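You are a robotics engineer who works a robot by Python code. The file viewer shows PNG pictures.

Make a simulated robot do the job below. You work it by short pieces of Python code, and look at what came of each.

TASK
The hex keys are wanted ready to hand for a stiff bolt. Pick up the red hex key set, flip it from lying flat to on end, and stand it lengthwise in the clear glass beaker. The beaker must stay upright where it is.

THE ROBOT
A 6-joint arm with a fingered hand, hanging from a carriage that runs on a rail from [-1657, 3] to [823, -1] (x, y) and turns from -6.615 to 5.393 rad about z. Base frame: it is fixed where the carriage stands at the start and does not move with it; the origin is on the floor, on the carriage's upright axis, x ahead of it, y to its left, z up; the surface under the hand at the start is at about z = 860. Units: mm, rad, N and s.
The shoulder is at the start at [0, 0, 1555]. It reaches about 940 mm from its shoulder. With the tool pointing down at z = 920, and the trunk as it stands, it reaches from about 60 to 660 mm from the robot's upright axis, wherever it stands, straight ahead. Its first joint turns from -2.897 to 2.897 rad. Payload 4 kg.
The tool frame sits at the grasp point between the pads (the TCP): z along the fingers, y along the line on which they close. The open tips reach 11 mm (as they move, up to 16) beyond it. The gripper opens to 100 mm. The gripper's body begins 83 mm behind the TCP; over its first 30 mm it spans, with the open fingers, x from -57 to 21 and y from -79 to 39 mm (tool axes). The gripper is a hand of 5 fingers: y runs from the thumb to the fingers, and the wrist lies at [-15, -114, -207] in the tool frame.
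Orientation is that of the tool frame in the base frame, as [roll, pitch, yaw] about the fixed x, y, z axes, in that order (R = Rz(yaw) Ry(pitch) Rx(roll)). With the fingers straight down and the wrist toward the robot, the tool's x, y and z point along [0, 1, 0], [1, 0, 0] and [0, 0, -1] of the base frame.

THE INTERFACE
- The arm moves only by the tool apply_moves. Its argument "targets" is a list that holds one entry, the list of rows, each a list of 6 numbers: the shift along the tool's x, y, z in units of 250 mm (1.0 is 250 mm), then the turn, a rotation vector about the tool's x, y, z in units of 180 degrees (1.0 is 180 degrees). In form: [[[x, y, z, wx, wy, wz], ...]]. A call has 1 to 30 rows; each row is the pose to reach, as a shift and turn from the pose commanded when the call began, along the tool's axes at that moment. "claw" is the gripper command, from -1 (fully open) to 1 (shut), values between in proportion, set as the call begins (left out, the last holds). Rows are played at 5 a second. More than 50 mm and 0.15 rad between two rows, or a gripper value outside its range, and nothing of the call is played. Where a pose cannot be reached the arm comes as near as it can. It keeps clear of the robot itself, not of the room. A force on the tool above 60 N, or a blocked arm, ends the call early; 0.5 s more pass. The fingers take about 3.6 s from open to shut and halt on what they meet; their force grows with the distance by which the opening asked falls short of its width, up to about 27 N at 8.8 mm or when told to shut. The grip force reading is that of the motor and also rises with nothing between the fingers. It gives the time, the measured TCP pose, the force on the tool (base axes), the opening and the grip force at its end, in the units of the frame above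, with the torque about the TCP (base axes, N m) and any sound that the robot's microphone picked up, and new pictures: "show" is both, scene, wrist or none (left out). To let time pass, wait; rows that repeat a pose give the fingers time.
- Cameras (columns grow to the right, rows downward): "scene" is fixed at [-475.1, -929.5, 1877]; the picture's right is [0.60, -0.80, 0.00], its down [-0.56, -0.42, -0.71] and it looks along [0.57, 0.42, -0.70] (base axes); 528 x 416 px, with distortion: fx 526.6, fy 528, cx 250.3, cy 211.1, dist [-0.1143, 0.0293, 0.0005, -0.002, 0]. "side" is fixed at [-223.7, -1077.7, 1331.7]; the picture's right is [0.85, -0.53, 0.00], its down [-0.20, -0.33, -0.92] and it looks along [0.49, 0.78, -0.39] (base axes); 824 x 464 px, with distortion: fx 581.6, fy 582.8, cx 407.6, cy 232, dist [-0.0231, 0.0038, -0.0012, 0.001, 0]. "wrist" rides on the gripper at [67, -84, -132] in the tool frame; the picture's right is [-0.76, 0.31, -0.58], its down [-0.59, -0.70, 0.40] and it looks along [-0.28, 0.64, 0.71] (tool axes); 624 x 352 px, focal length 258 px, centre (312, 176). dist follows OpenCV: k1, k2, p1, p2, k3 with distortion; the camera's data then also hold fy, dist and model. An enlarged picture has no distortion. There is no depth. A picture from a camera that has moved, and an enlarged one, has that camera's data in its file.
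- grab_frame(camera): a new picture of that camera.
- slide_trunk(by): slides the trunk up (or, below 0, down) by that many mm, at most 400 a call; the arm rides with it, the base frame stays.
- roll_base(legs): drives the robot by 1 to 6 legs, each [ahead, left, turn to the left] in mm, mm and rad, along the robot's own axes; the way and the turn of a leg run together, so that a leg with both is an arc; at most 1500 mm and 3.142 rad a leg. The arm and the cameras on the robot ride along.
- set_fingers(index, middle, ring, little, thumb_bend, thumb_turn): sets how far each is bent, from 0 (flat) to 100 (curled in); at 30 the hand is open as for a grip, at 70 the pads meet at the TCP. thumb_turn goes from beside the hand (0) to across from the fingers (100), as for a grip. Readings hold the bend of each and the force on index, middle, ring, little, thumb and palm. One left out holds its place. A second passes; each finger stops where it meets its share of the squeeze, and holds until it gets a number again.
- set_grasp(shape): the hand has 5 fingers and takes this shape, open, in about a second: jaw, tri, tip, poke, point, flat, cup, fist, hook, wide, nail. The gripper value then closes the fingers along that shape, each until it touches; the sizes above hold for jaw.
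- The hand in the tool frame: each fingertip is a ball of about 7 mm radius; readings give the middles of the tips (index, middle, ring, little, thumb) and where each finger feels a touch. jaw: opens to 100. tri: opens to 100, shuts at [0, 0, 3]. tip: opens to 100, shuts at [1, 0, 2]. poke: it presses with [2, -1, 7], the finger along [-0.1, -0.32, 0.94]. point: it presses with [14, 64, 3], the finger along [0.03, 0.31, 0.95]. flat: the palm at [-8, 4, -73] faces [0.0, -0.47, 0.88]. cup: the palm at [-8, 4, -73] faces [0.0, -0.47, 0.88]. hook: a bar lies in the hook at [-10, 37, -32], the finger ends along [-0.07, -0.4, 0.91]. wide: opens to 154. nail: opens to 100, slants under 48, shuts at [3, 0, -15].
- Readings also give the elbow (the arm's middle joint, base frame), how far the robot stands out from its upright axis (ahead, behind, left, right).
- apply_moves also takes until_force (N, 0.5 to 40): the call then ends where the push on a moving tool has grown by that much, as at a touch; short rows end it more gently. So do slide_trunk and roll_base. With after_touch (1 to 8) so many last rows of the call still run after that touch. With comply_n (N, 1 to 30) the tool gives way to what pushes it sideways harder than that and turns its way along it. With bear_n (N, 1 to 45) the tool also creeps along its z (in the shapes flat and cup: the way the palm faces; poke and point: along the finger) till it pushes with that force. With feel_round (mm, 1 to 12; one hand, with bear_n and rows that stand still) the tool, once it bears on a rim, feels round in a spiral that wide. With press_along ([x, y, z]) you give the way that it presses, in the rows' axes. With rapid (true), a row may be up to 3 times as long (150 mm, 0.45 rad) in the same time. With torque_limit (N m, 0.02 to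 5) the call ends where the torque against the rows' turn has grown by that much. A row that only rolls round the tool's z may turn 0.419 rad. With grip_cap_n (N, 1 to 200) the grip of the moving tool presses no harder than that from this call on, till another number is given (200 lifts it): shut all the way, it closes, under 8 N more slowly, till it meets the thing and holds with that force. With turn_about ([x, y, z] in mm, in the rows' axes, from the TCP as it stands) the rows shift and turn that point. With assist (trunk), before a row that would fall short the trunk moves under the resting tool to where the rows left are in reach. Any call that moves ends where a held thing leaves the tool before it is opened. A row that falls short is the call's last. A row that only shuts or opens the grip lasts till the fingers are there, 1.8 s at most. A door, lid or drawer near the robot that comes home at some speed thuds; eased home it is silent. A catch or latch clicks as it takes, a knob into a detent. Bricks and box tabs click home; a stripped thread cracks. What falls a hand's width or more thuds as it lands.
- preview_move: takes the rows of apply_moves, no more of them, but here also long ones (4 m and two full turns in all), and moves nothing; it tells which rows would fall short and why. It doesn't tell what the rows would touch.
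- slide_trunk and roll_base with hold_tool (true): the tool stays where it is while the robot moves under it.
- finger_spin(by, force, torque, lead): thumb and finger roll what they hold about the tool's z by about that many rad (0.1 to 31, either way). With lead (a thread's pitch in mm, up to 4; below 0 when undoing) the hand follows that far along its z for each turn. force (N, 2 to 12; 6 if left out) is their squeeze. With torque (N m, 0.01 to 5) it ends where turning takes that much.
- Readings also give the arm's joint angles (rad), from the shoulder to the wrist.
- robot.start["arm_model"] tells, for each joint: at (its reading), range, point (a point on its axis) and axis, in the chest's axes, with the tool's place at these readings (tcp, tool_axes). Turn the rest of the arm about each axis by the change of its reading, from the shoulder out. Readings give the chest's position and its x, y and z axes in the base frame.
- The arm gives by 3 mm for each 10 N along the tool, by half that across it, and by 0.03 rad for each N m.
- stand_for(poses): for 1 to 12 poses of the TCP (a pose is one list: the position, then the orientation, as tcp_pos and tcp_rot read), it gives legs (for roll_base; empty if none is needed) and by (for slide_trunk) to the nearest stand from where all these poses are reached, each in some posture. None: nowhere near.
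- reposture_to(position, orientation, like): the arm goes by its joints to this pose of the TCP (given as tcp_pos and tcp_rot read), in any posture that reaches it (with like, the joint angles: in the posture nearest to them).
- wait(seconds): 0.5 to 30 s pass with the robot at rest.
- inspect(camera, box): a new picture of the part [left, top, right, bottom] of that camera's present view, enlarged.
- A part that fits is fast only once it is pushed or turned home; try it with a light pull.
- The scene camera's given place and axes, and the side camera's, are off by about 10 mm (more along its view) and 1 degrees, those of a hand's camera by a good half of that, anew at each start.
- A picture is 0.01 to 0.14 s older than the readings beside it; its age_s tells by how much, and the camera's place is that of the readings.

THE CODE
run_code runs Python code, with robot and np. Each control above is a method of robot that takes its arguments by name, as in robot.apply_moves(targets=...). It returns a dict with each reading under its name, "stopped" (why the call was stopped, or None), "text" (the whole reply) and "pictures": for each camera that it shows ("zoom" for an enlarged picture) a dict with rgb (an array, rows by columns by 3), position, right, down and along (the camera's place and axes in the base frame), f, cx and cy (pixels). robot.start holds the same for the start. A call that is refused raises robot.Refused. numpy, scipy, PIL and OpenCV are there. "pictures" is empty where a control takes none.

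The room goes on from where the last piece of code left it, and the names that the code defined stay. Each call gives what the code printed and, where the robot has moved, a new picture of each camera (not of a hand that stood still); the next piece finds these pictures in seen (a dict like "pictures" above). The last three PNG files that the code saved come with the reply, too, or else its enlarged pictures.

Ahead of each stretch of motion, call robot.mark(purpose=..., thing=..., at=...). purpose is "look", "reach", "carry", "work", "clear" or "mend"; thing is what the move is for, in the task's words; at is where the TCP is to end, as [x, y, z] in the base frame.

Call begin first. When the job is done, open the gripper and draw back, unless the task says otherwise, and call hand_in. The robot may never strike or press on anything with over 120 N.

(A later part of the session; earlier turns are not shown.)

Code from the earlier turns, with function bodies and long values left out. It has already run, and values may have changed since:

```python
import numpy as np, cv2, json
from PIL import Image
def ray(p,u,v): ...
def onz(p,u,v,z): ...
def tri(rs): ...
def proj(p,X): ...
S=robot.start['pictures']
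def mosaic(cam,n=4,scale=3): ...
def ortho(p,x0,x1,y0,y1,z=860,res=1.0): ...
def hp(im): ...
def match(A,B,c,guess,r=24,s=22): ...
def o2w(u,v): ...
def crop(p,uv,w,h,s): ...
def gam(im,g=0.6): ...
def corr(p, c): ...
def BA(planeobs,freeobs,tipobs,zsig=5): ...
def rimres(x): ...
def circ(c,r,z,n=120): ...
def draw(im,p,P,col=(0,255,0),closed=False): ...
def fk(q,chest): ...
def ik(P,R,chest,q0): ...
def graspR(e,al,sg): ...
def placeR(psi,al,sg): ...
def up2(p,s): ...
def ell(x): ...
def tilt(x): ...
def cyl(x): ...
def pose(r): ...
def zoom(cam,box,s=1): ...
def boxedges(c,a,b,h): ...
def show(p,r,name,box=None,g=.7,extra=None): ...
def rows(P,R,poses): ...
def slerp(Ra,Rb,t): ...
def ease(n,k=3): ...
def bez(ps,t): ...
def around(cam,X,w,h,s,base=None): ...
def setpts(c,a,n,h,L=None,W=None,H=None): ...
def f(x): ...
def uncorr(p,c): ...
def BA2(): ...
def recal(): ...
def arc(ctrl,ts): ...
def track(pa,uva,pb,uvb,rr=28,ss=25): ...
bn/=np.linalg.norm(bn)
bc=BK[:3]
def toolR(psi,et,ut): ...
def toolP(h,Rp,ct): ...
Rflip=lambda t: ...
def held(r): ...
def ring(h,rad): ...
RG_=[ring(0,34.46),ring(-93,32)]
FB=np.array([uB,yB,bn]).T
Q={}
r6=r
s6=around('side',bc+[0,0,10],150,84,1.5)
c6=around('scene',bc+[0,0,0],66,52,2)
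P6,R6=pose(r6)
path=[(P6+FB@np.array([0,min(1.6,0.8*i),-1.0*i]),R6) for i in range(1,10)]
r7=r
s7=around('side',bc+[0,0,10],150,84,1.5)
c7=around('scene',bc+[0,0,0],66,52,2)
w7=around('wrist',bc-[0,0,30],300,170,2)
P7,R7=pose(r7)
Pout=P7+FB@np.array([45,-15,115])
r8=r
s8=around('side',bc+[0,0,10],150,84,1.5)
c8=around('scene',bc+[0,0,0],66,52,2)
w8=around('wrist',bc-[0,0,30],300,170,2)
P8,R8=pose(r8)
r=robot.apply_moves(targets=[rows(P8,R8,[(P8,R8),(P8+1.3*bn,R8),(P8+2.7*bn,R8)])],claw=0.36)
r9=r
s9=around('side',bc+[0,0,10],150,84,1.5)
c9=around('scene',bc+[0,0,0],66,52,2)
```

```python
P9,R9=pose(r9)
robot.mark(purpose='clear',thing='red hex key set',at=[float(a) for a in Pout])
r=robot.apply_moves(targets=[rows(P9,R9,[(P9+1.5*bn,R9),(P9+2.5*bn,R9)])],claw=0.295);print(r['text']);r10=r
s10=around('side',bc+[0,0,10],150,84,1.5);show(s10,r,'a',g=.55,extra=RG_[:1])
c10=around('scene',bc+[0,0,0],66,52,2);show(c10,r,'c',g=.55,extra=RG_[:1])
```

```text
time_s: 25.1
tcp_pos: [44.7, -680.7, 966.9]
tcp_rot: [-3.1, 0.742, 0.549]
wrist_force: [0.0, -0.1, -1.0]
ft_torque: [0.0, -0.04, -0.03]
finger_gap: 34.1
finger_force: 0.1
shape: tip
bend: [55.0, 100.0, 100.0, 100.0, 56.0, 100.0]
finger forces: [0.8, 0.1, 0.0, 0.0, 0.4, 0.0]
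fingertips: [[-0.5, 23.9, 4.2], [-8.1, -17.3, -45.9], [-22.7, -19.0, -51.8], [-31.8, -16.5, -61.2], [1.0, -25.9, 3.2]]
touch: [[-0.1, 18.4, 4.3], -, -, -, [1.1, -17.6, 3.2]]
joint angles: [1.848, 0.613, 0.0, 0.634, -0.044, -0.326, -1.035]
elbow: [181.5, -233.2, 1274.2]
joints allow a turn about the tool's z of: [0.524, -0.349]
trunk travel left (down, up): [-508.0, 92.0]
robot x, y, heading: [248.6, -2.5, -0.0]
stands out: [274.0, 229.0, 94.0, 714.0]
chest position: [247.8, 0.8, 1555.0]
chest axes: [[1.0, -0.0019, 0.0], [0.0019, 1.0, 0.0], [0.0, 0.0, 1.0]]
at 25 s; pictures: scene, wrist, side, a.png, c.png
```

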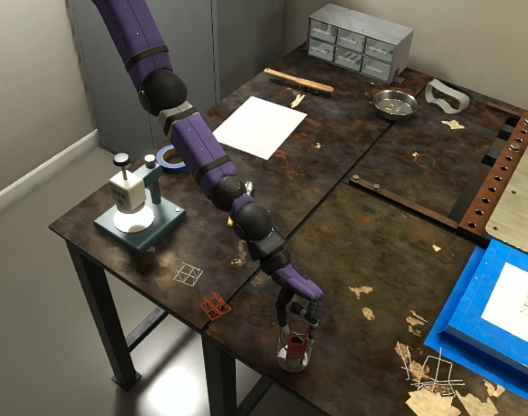

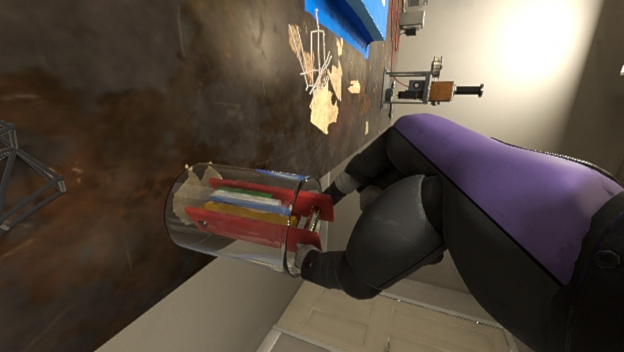

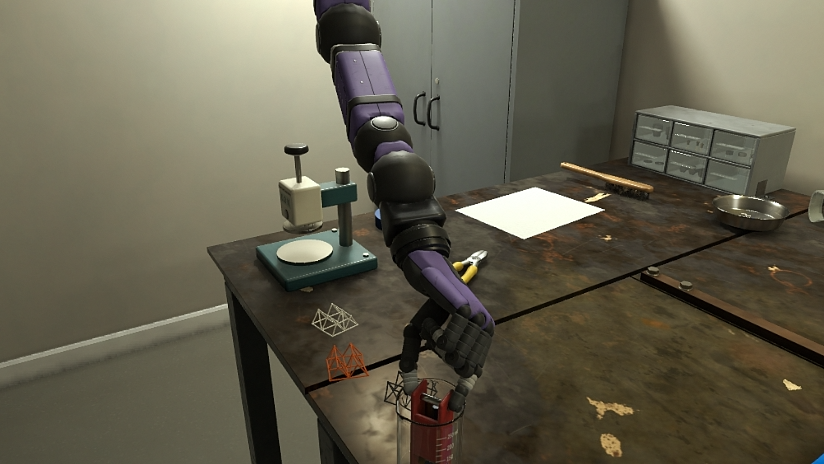

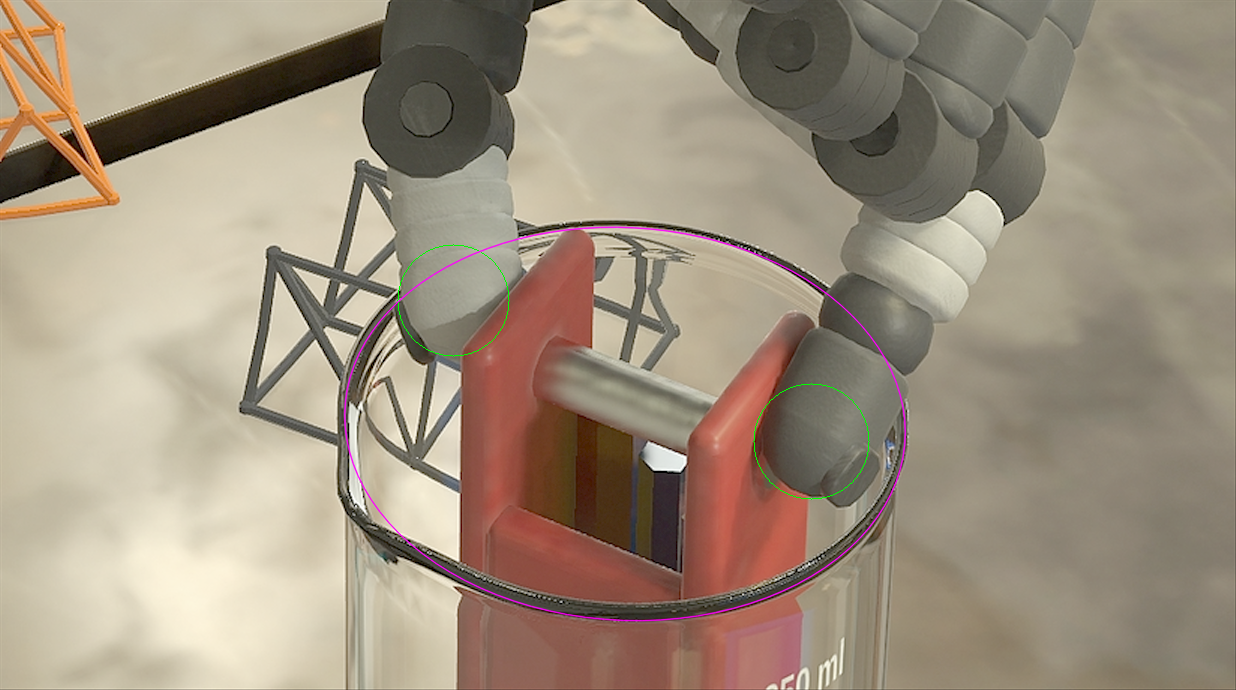

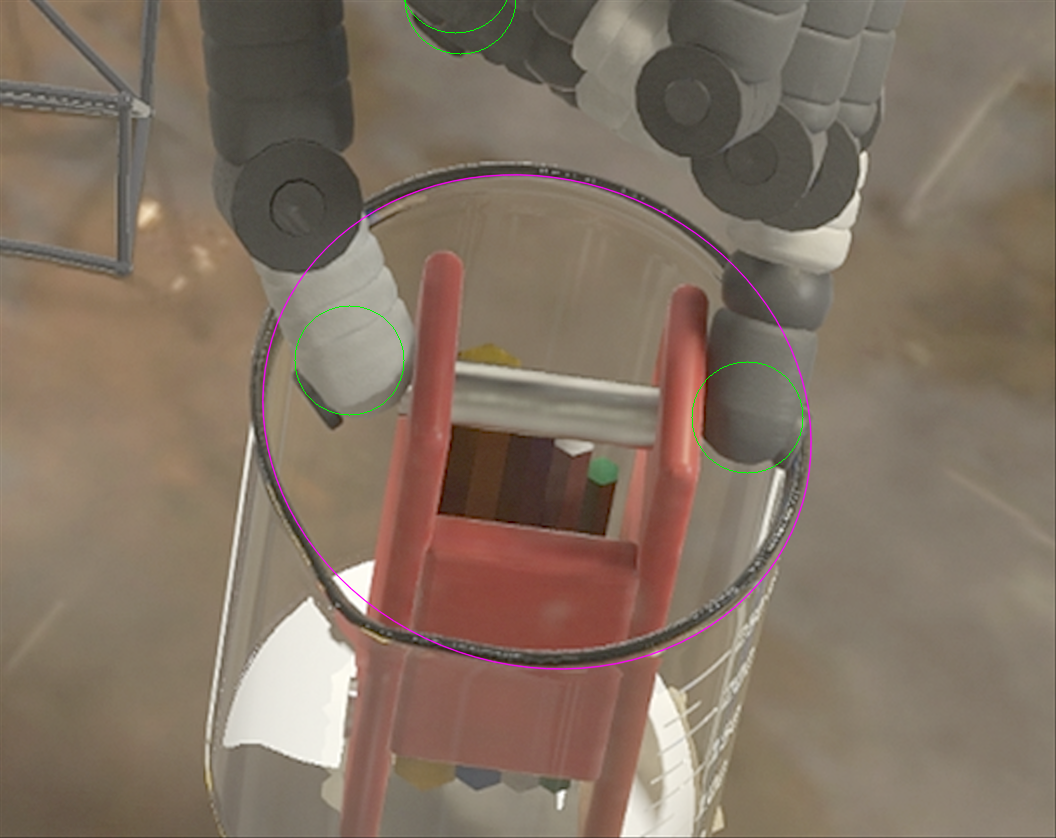

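```python
Pa_,Ra_=pose(r10)
robot.mark(purpose='clear',thing='red hex key set',at=[float(a) for a in Pout])
r=robot.apply_moves(targets=[rows(Pa_,Ra_,[(Pa_+h*bn,Ra_) for h in(4,12,26)])],claw=0.22);print(r['text'])
assert r['stopped'] is None and max(r['finger forces'])<0.4
Pb_,Rb_=pose(r)
r=robot.apply_moves(targets=[rows(Pb_,Rb_,[(p,Rb_) for p in arc([Pb_,Pb_+40*bn,Pout],ease(9,2))])],claw=-1);print(r['text']);r11=r
s11=around('side',bc+[0,0,0],180,101,1.5);show(s11,r,'a',g=.6,extra=RG_[:1])
c11=around('scene',bc+[0,0,-40],90,71,2);show(c11,r,'c',g=.6,extra=RG_)
w11=around('wrist',bc-[0,0,40],240,135,2);show(w11,r,'b',g=.6)
```

```text
time_s: 26.2
tcp_pos: [43.1, -684.0, 993.7]
tcp_rot: [-3.098, 0.74, 0.552]
wrist_force: [-0.8, 0.2, -0.5]
ft_torque: [-0.03, 0.03, -0.01]
finger_gap: 34.5
finger_force: 0.0
shape: tip
bend: [54.0, 97.0, 97.0, 100.0, 55.0, 100.0]
finger forces: [0.1, 0.0, 0.0, 0.0, 0.0, 0.1]
fingertips: [[0.1, 24.8, 3.9], [-8.7, -13.9, -41.6], [-22.9, -17.3, -46.2], [-33.6, -17.9, -55.9], [0.9, -27.4, 2.4]]
joint angles: [1.85, 0.567, 0.0, 0.799, -0.049, -0.449, -1.03]
elbow: [183.8, -221.8, 1262.8]
joints allow a turn about the tool's z of: [0.698, -0.698]
trunk travel left (down, up): [-508.0, 92.0]
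robot x, y, heading: [248.6, -2.5, -0.0]
stands out: [274.0, 231.0, 94.0, 716.0]
chest position: [247.8, 0.8, 1555.0]
chest axes: [[1.0, -0.0019, 0.0], [0.0019, 1.0, 0.0], [0.0, 0.0, 1.0]]
time_s: 28.5
tcp_pos: [75.3, -651.2, 1078.6]
tcp_rot: [-3.098, 0.74, 0.552]
wrist_force: [0.1, 0.8, 0.4]
ft_torque: [0.01, -0.01, 0.03]
finger_gap: 100.4
finger_force: 0.1
shape: tip
bend: [31.0, 91.0, 94.0, 96.0, 26.0, 97.0]
finger forces: [0.0, 0.1, 0.0, 0.1, 0.0, 0.1]
fingertips: [[0.7, 54.6, -1.2], [-9.3, -12.6, -32.4], [-23.5, -15.2, -40.6], [-33.4, -15.8, -48.4], [0.2, -57.6, 3.3]]
joint angles: [1.799, 0.393, 0.0, 1.347, -0.003, -0.822, -1.016]
elbow: [208.8, -172.1, 1224.0]
joints allow a turn about the tool's z of: [1.396, -1.222]
trunk travel left (down, up): [-508.0, 92.0]
robot x, y, heading: [248.6, -2.5, -0.0]
stands out: [274.0, 216.0, 94.0, 710.0]
chest position: [247.8, 0.8, 1555.0]
chest axes: [[1.0, -0.0019, 0.0], [0.0019, 1.0, 0.0], [0.0, 0.0, 1.0]]
at 29 s; pictures: scene, wrist, side, a.png, c.png, b.png
```

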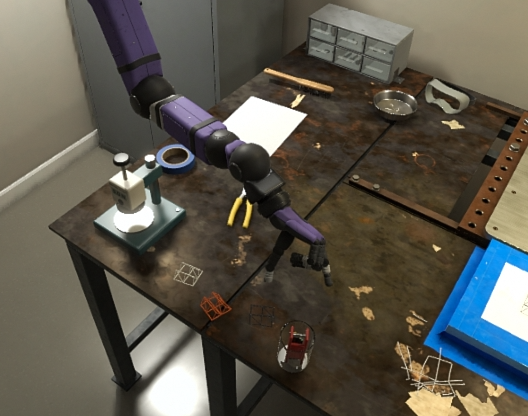

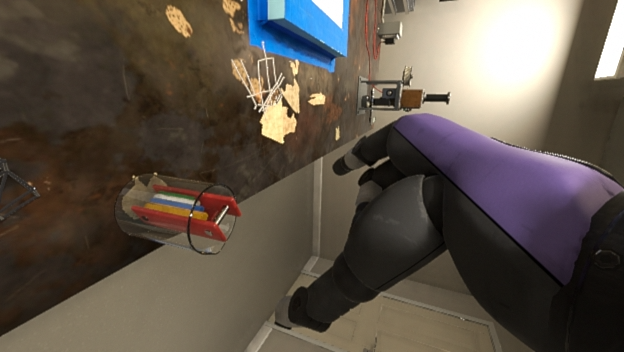

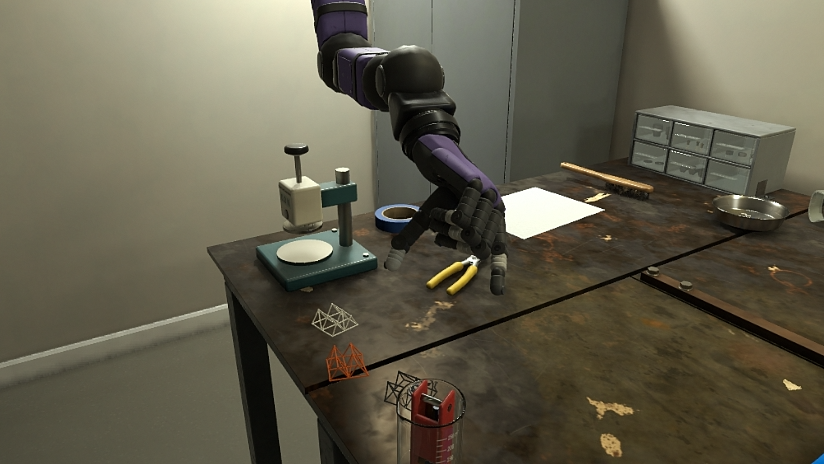

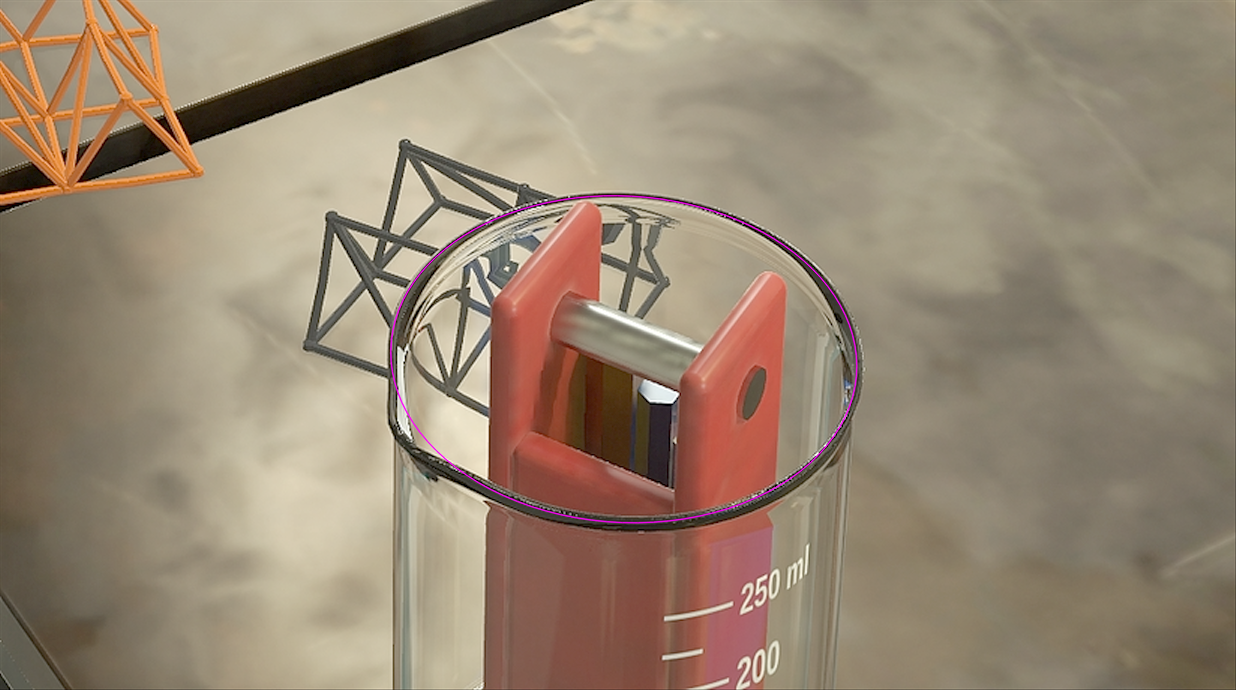

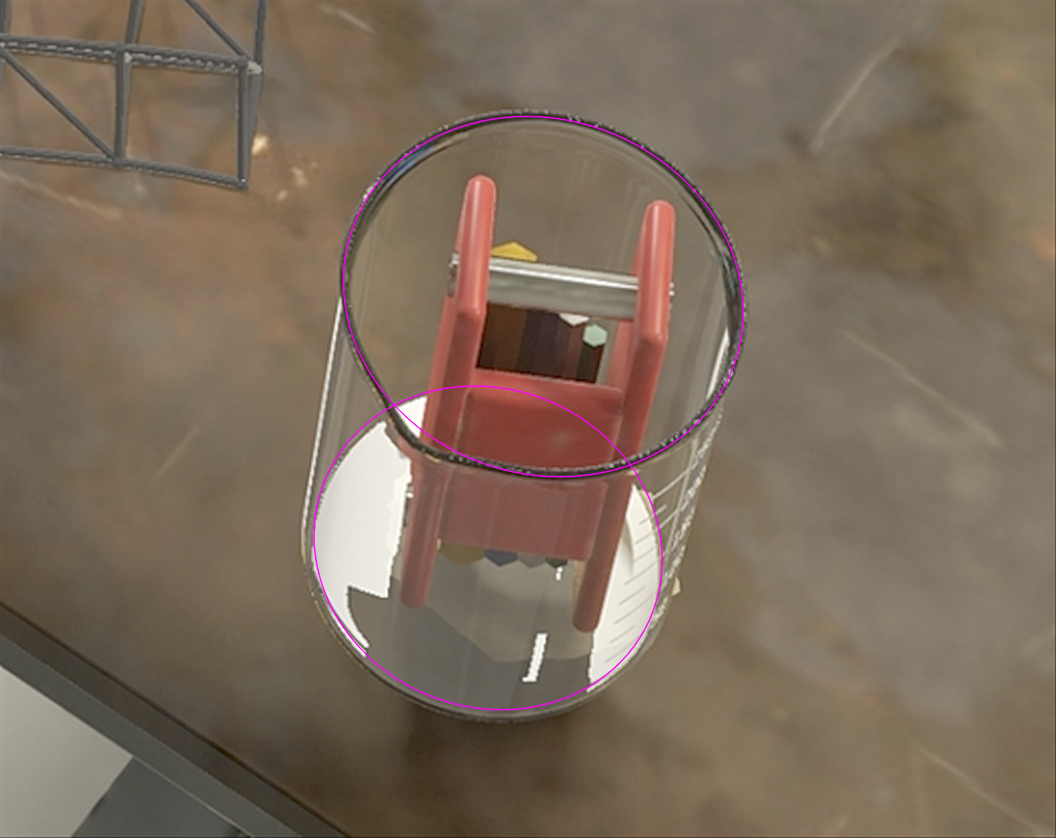

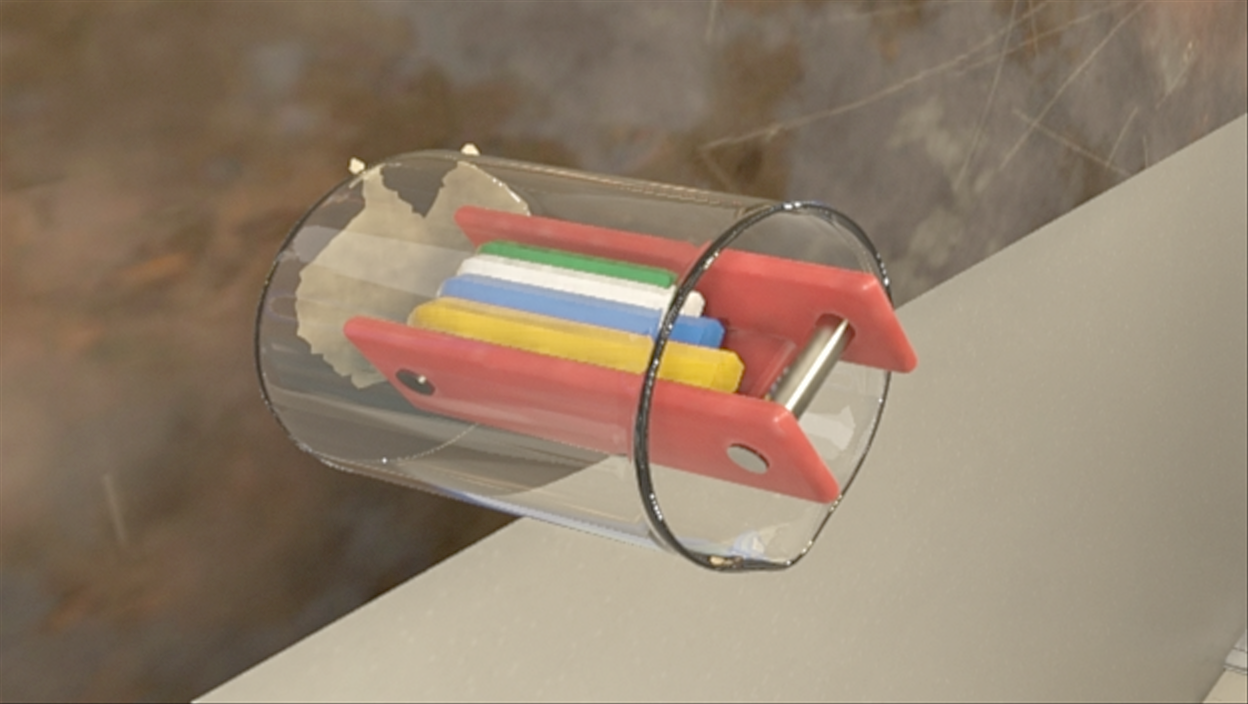

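```python
for k in('scene','side'):
    now=robot.grab_frame(camera=k)['pictures'][k]['rgb']
    a=np.concatenate([S[k]['rgb'],now],1 if k=='scene' else 0)
    Image.fromarray(a).save('cmp_'+k+'.png')
T=tri([ray(c11,469,309),ray(s11,505,308)])[0];print('top corner over rim',(T-bc)@FB)
```

```text
top corner over rim [-11.68 -13.43  11.55]
at 29 s; pictures: cmp_scene.png, cmp_side.png
```

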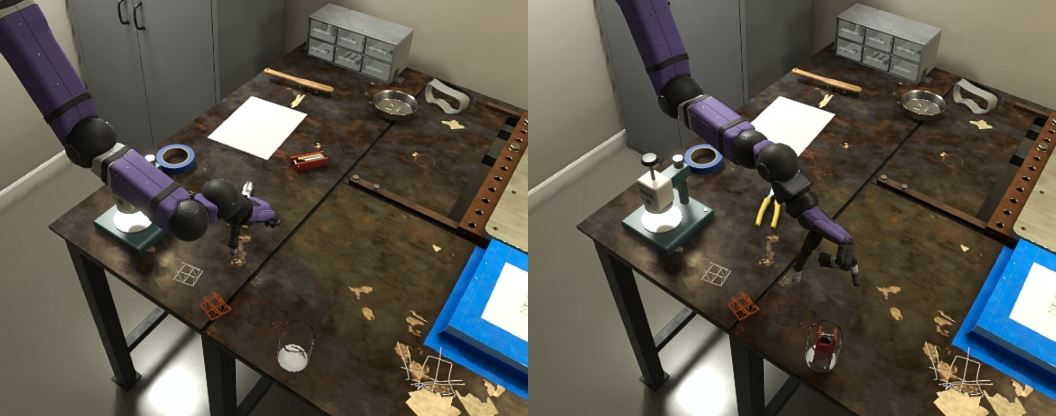

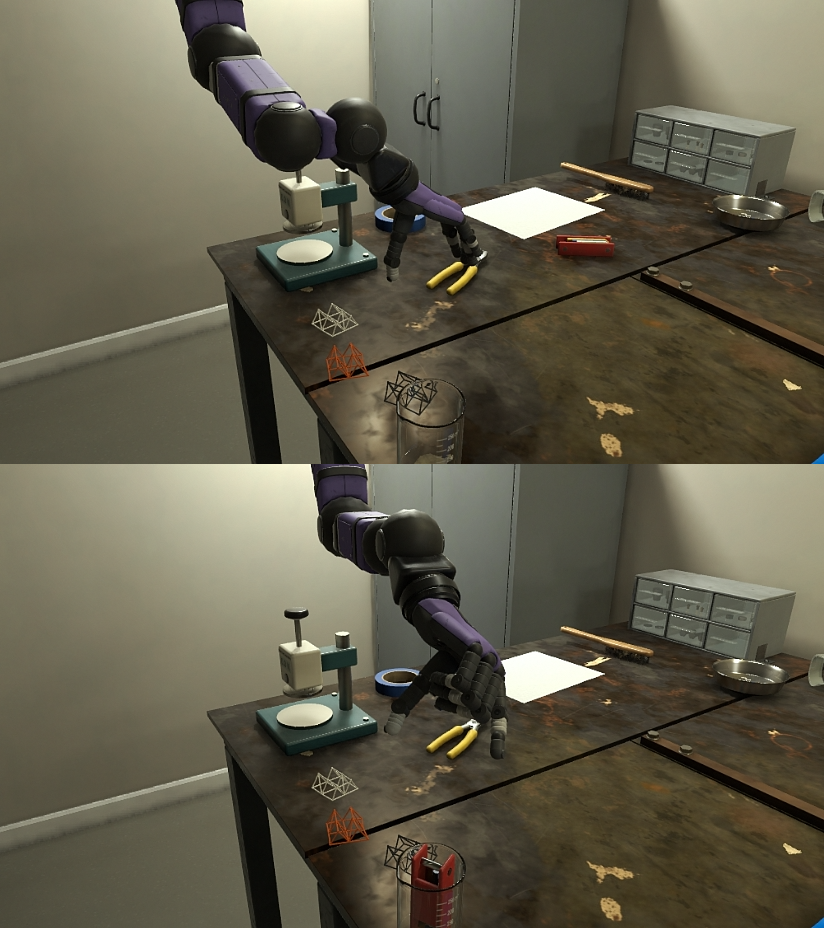

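Request:
hand_in()

```text
Handed in.
```

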